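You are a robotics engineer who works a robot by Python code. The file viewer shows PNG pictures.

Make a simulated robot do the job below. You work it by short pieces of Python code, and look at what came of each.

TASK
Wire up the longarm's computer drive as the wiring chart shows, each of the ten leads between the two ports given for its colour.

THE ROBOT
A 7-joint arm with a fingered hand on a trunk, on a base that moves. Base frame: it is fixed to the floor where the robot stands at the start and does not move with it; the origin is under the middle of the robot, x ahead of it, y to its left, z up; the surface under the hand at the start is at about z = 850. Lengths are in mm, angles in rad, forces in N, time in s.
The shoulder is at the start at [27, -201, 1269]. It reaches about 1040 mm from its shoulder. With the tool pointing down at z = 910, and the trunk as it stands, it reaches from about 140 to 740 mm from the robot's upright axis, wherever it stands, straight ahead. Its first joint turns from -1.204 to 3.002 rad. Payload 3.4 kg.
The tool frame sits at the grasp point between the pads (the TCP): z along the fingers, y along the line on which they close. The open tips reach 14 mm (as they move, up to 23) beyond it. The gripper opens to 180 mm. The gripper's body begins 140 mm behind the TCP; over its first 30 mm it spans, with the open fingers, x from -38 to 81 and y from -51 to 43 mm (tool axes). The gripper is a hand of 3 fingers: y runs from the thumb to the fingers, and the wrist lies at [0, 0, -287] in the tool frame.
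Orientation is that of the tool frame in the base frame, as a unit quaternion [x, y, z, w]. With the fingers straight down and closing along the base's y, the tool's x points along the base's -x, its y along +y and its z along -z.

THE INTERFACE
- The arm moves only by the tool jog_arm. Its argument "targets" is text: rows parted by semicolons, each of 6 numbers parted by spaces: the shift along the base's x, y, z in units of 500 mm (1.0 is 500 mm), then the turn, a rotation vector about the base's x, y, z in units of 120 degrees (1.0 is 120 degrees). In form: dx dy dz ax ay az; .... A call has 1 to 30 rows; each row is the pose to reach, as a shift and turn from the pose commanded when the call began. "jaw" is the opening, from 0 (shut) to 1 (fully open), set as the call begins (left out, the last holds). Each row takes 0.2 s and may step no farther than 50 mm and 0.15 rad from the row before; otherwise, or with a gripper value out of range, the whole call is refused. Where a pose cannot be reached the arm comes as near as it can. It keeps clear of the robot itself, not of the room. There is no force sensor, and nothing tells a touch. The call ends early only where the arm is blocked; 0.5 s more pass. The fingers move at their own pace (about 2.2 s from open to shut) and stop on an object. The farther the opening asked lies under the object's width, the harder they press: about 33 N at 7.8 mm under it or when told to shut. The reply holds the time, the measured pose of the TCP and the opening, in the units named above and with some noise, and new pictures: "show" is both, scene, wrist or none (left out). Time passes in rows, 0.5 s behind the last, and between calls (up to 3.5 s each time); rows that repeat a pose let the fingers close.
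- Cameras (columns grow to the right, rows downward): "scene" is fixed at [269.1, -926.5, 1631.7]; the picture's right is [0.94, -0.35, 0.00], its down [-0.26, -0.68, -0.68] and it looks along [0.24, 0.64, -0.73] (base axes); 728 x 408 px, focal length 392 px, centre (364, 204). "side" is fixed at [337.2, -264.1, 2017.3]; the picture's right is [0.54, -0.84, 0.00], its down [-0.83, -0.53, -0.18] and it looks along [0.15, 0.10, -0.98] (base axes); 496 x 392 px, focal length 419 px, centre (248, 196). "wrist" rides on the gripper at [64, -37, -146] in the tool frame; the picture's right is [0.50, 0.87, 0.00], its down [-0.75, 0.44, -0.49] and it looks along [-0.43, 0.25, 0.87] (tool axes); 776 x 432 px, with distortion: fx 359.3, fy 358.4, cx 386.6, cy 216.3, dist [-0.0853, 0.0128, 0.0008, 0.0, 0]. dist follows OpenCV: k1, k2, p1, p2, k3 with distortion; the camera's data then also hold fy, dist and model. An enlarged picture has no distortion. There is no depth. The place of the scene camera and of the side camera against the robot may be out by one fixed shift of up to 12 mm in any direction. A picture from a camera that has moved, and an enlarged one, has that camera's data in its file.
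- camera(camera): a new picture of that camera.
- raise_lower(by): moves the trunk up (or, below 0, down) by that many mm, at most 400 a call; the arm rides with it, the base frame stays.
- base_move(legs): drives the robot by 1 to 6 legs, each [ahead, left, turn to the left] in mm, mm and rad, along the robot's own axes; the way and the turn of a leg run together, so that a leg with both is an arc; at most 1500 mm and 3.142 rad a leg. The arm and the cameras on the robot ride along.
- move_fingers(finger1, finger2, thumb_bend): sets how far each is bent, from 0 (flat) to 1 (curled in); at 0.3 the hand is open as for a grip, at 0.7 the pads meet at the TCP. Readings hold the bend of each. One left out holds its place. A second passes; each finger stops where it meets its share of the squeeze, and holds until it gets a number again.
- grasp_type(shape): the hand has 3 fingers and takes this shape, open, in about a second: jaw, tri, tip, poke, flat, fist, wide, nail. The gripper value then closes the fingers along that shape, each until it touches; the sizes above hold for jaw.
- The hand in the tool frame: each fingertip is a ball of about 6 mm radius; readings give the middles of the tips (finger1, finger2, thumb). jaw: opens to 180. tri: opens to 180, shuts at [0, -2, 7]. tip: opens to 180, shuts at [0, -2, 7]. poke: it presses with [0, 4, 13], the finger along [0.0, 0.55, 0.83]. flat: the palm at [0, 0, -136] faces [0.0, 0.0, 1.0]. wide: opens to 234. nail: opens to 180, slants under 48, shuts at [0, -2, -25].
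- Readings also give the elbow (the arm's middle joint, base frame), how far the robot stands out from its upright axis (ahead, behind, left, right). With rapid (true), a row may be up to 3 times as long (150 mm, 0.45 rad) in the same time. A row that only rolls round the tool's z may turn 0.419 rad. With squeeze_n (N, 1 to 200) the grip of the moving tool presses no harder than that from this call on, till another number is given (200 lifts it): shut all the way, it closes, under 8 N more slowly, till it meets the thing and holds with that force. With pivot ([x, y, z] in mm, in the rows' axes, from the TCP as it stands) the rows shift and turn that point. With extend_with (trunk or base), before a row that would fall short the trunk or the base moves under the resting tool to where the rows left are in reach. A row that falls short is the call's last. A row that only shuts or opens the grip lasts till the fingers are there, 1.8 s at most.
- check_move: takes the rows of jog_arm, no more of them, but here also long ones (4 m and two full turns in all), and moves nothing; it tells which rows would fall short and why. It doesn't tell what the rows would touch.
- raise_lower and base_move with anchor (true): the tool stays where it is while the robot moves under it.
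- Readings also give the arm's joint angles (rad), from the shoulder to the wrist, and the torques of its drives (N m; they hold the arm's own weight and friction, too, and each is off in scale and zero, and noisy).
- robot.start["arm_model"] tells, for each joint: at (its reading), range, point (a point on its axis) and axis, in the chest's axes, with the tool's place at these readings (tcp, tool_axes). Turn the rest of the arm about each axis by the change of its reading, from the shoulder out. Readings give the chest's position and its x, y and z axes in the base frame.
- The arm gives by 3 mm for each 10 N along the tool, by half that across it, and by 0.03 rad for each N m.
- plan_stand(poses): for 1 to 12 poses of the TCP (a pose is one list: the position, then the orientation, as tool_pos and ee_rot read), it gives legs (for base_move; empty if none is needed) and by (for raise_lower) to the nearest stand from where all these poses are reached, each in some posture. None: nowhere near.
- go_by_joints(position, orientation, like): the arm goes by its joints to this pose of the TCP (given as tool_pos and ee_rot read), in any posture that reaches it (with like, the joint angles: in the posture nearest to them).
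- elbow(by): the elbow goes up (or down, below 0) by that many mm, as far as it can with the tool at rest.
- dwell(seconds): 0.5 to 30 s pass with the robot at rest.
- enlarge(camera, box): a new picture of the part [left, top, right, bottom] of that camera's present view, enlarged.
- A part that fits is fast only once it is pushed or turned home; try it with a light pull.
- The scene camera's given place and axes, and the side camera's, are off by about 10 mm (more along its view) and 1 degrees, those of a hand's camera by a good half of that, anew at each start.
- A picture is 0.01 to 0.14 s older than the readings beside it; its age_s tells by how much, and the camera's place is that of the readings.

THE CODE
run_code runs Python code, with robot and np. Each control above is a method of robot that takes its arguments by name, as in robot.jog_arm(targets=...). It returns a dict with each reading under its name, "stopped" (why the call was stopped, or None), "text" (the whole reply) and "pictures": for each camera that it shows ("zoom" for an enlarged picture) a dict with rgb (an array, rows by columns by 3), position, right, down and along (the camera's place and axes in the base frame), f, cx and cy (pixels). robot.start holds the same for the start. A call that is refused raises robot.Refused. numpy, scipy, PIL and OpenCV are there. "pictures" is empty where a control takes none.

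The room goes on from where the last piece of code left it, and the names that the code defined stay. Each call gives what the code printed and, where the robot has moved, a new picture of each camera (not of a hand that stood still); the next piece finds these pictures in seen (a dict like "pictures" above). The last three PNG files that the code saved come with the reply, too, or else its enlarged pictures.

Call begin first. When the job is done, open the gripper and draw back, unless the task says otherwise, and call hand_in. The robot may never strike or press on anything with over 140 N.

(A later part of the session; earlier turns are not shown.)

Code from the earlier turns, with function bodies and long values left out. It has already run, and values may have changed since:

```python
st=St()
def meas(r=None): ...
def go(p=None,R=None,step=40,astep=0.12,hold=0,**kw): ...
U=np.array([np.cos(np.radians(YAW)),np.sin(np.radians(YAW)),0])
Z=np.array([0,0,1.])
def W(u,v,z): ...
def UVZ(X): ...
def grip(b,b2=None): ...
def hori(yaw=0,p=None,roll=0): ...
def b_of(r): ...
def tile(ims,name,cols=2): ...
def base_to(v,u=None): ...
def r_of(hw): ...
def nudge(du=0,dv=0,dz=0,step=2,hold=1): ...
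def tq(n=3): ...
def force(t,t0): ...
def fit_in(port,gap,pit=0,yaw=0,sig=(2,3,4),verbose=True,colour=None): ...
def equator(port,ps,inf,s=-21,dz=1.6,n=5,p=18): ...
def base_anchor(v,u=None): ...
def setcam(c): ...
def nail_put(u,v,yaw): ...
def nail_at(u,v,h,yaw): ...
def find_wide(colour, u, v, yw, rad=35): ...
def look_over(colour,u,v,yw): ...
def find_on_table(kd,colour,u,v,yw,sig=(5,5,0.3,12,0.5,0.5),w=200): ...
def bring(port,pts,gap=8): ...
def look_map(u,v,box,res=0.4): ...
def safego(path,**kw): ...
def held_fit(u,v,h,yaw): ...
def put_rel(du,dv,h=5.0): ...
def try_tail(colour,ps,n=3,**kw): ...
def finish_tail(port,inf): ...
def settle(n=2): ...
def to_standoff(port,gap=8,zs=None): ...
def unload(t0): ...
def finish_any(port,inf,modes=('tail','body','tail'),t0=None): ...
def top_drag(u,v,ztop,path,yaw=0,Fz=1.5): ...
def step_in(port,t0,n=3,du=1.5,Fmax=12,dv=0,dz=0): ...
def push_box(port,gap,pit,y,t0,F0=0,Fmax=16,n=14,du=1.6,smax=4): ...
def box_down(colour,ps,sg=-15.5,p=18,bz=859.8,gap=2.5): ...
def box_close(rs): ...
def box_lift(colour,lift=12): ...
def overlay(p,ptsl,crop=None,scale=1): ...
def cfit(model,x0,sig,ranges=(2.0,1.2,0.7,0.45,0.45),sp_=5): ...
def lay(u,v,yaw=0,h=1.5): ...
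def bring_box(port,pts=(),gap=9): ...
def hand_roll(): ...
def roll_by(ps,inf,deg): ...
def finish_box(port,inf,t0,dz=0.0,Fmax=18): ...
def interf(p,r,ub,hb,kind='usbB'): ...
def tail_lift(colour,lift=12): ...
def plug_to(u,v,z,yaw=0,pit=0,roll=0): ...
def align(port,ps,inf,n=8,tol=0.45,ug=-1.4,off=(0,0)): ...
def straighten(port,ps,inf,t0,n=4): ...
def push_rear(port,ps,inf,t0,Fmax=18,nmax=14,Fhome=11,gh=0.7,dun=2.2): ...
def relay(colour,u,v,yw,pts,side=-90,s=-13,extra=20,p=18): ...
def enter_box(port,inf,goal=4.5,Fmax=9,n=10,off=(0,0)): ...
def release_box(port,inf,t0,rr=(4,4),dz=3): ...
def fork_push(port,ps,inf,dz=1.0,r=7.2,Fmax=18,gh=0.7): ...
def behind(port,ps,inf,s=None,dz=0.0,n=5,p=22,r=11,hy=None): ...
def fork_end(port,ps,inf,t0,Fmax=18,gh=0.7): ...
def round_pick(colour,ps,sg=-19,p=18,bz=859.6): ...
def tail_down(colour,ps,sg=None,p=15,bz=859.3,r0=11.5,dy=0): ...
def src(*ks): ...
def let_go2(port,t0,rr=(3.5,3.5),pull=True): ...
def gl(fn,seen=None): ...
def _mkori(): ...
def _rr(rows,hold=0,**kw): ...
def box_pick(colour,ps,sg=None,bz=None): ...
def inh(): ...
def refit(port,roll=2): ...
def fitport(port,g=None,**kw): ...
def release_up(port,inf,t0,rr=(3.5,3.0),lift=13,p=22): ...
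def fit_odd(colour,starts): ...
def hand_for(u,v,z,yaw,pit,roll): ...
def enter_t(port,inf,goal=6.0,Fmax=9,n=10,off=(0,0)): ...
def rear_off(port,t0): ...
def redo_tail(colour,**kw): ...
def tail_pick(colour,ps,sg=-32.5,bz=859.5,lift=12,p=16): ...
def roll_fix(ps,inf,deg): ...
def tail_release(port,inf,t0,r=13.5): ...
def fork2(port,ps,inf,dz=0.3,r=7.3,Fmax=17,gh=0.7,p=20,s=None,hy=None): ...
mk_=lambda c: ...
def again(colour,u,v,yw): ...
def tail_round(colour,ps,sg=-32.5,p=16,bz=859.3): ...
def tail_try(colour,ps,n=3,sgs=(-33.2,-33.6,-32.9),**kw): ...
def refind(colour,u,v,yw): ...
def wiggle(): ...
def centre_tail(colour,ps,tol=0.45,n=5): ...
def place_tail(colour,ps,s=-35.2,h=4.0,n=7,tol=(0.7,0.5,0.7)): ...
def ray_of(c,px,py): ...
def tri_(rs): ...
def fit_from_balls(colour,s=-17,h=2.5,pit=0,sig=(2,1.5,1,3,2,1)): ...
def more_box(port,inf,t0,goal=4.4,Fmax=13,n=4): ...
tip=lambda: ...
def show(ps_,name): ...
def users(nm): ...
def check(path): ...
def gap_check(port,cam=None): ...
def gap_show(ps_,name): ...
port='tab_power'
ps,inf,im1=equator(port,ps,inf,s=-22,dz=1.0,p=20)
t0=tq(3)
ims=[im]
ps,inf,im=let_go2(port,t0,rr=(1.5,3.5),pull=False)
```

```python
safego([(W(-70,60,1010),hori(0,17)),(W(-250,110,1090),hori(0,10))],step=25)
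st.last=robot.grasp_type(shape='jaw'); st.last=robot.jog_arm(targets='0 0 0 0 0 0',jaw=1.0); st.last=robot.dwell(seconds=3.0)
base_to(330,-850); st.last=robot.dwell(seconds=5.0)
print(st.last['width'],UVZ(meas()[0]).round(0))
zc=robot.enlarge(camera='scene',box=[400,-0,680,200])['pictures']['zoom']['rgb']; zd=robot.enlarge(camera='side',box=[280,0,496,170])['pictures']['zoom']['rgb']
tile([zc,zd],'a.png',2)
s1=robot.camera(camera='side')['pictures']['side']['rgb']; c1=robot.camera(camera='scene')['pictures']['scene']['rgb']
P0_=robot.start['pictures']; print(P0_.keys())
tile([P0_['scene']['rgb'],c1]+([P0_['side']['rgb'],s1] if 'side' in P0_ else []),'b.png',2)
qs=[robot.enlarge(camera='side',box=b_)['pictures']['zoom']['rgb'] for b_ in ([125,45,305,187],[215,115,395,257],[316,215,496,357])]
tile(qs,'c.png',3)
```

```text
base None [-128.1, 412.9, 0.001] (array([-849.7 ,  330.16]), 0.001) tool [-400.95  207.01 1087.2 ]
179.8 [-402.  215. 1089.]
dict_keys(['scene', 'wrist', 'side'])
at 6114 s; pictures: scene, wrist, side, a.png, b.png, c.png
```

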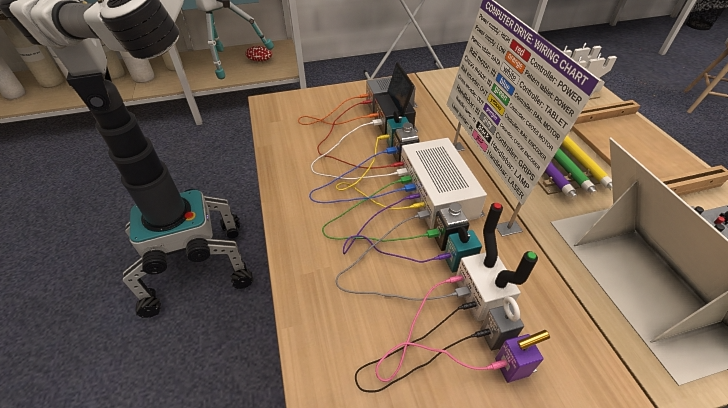

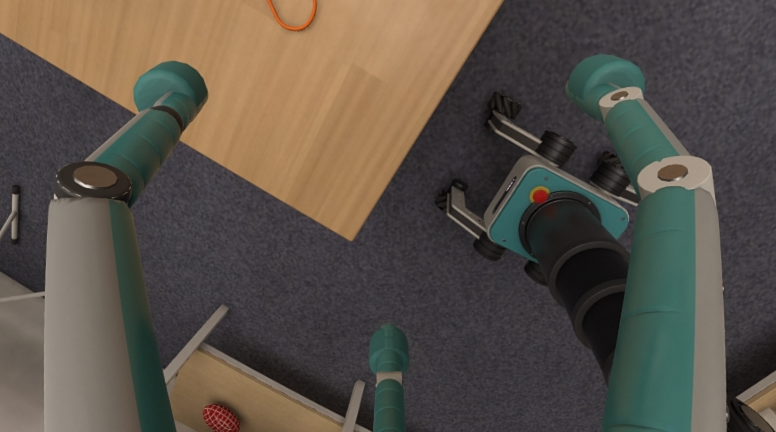

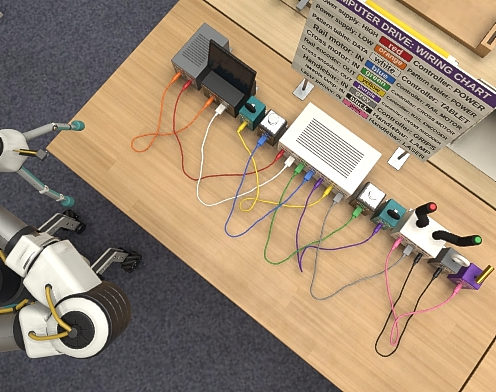

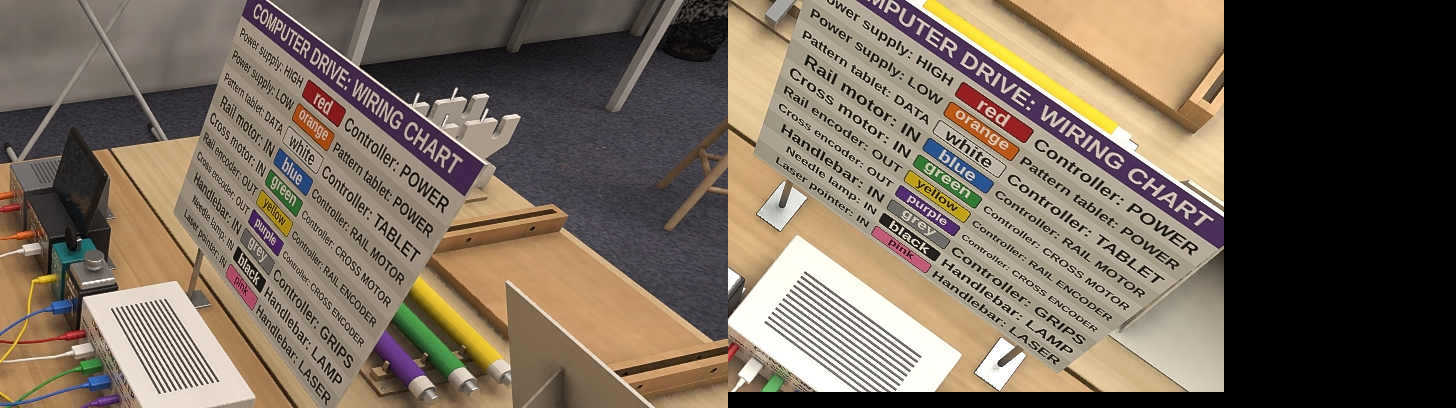

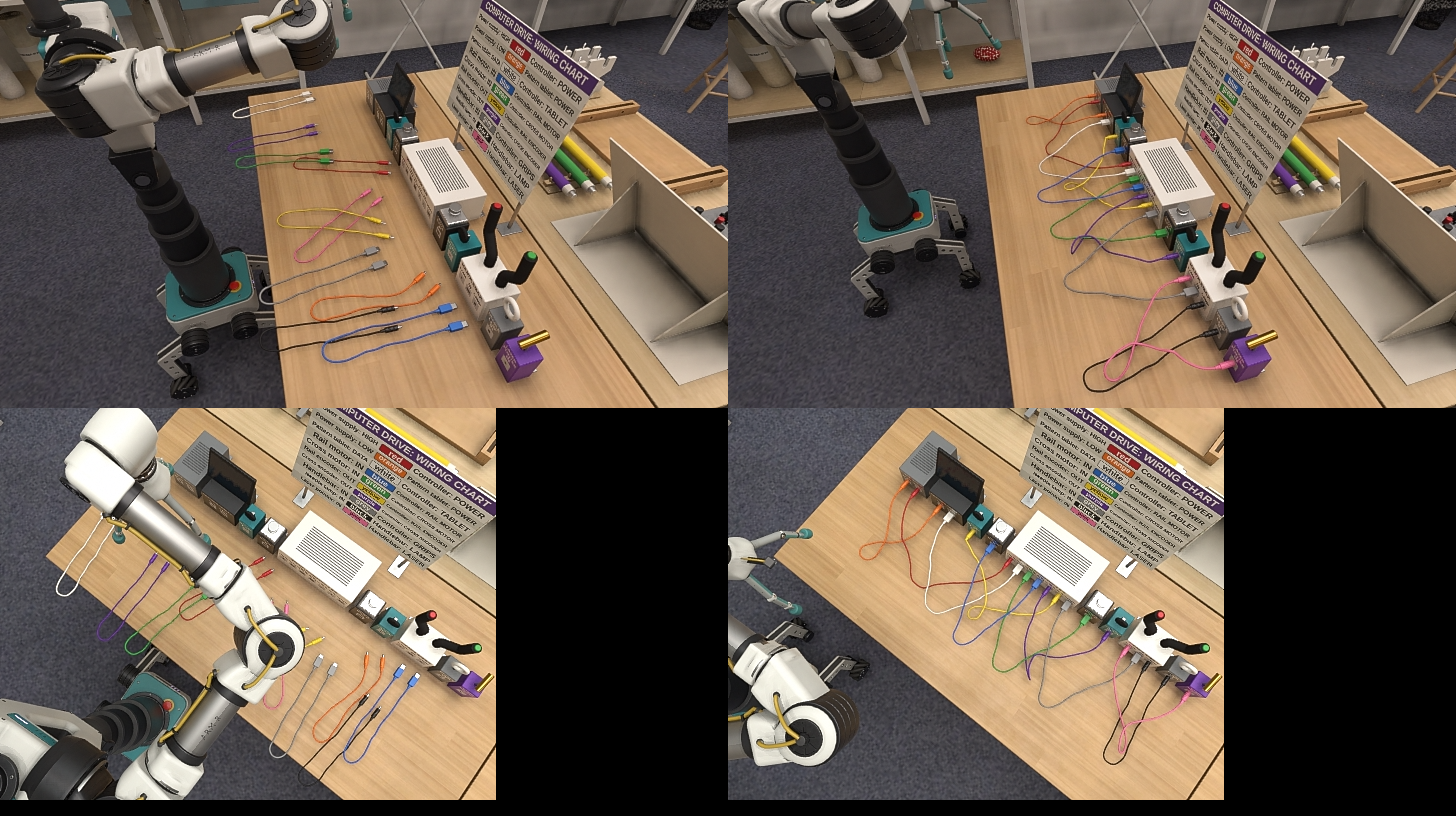

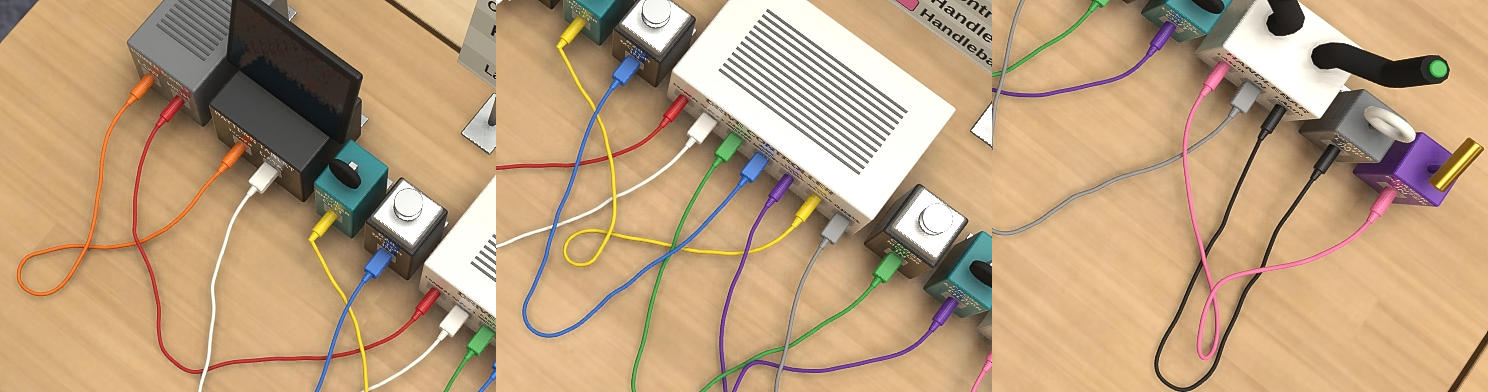

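Request:
hand_in()

```text
Handed in.
```

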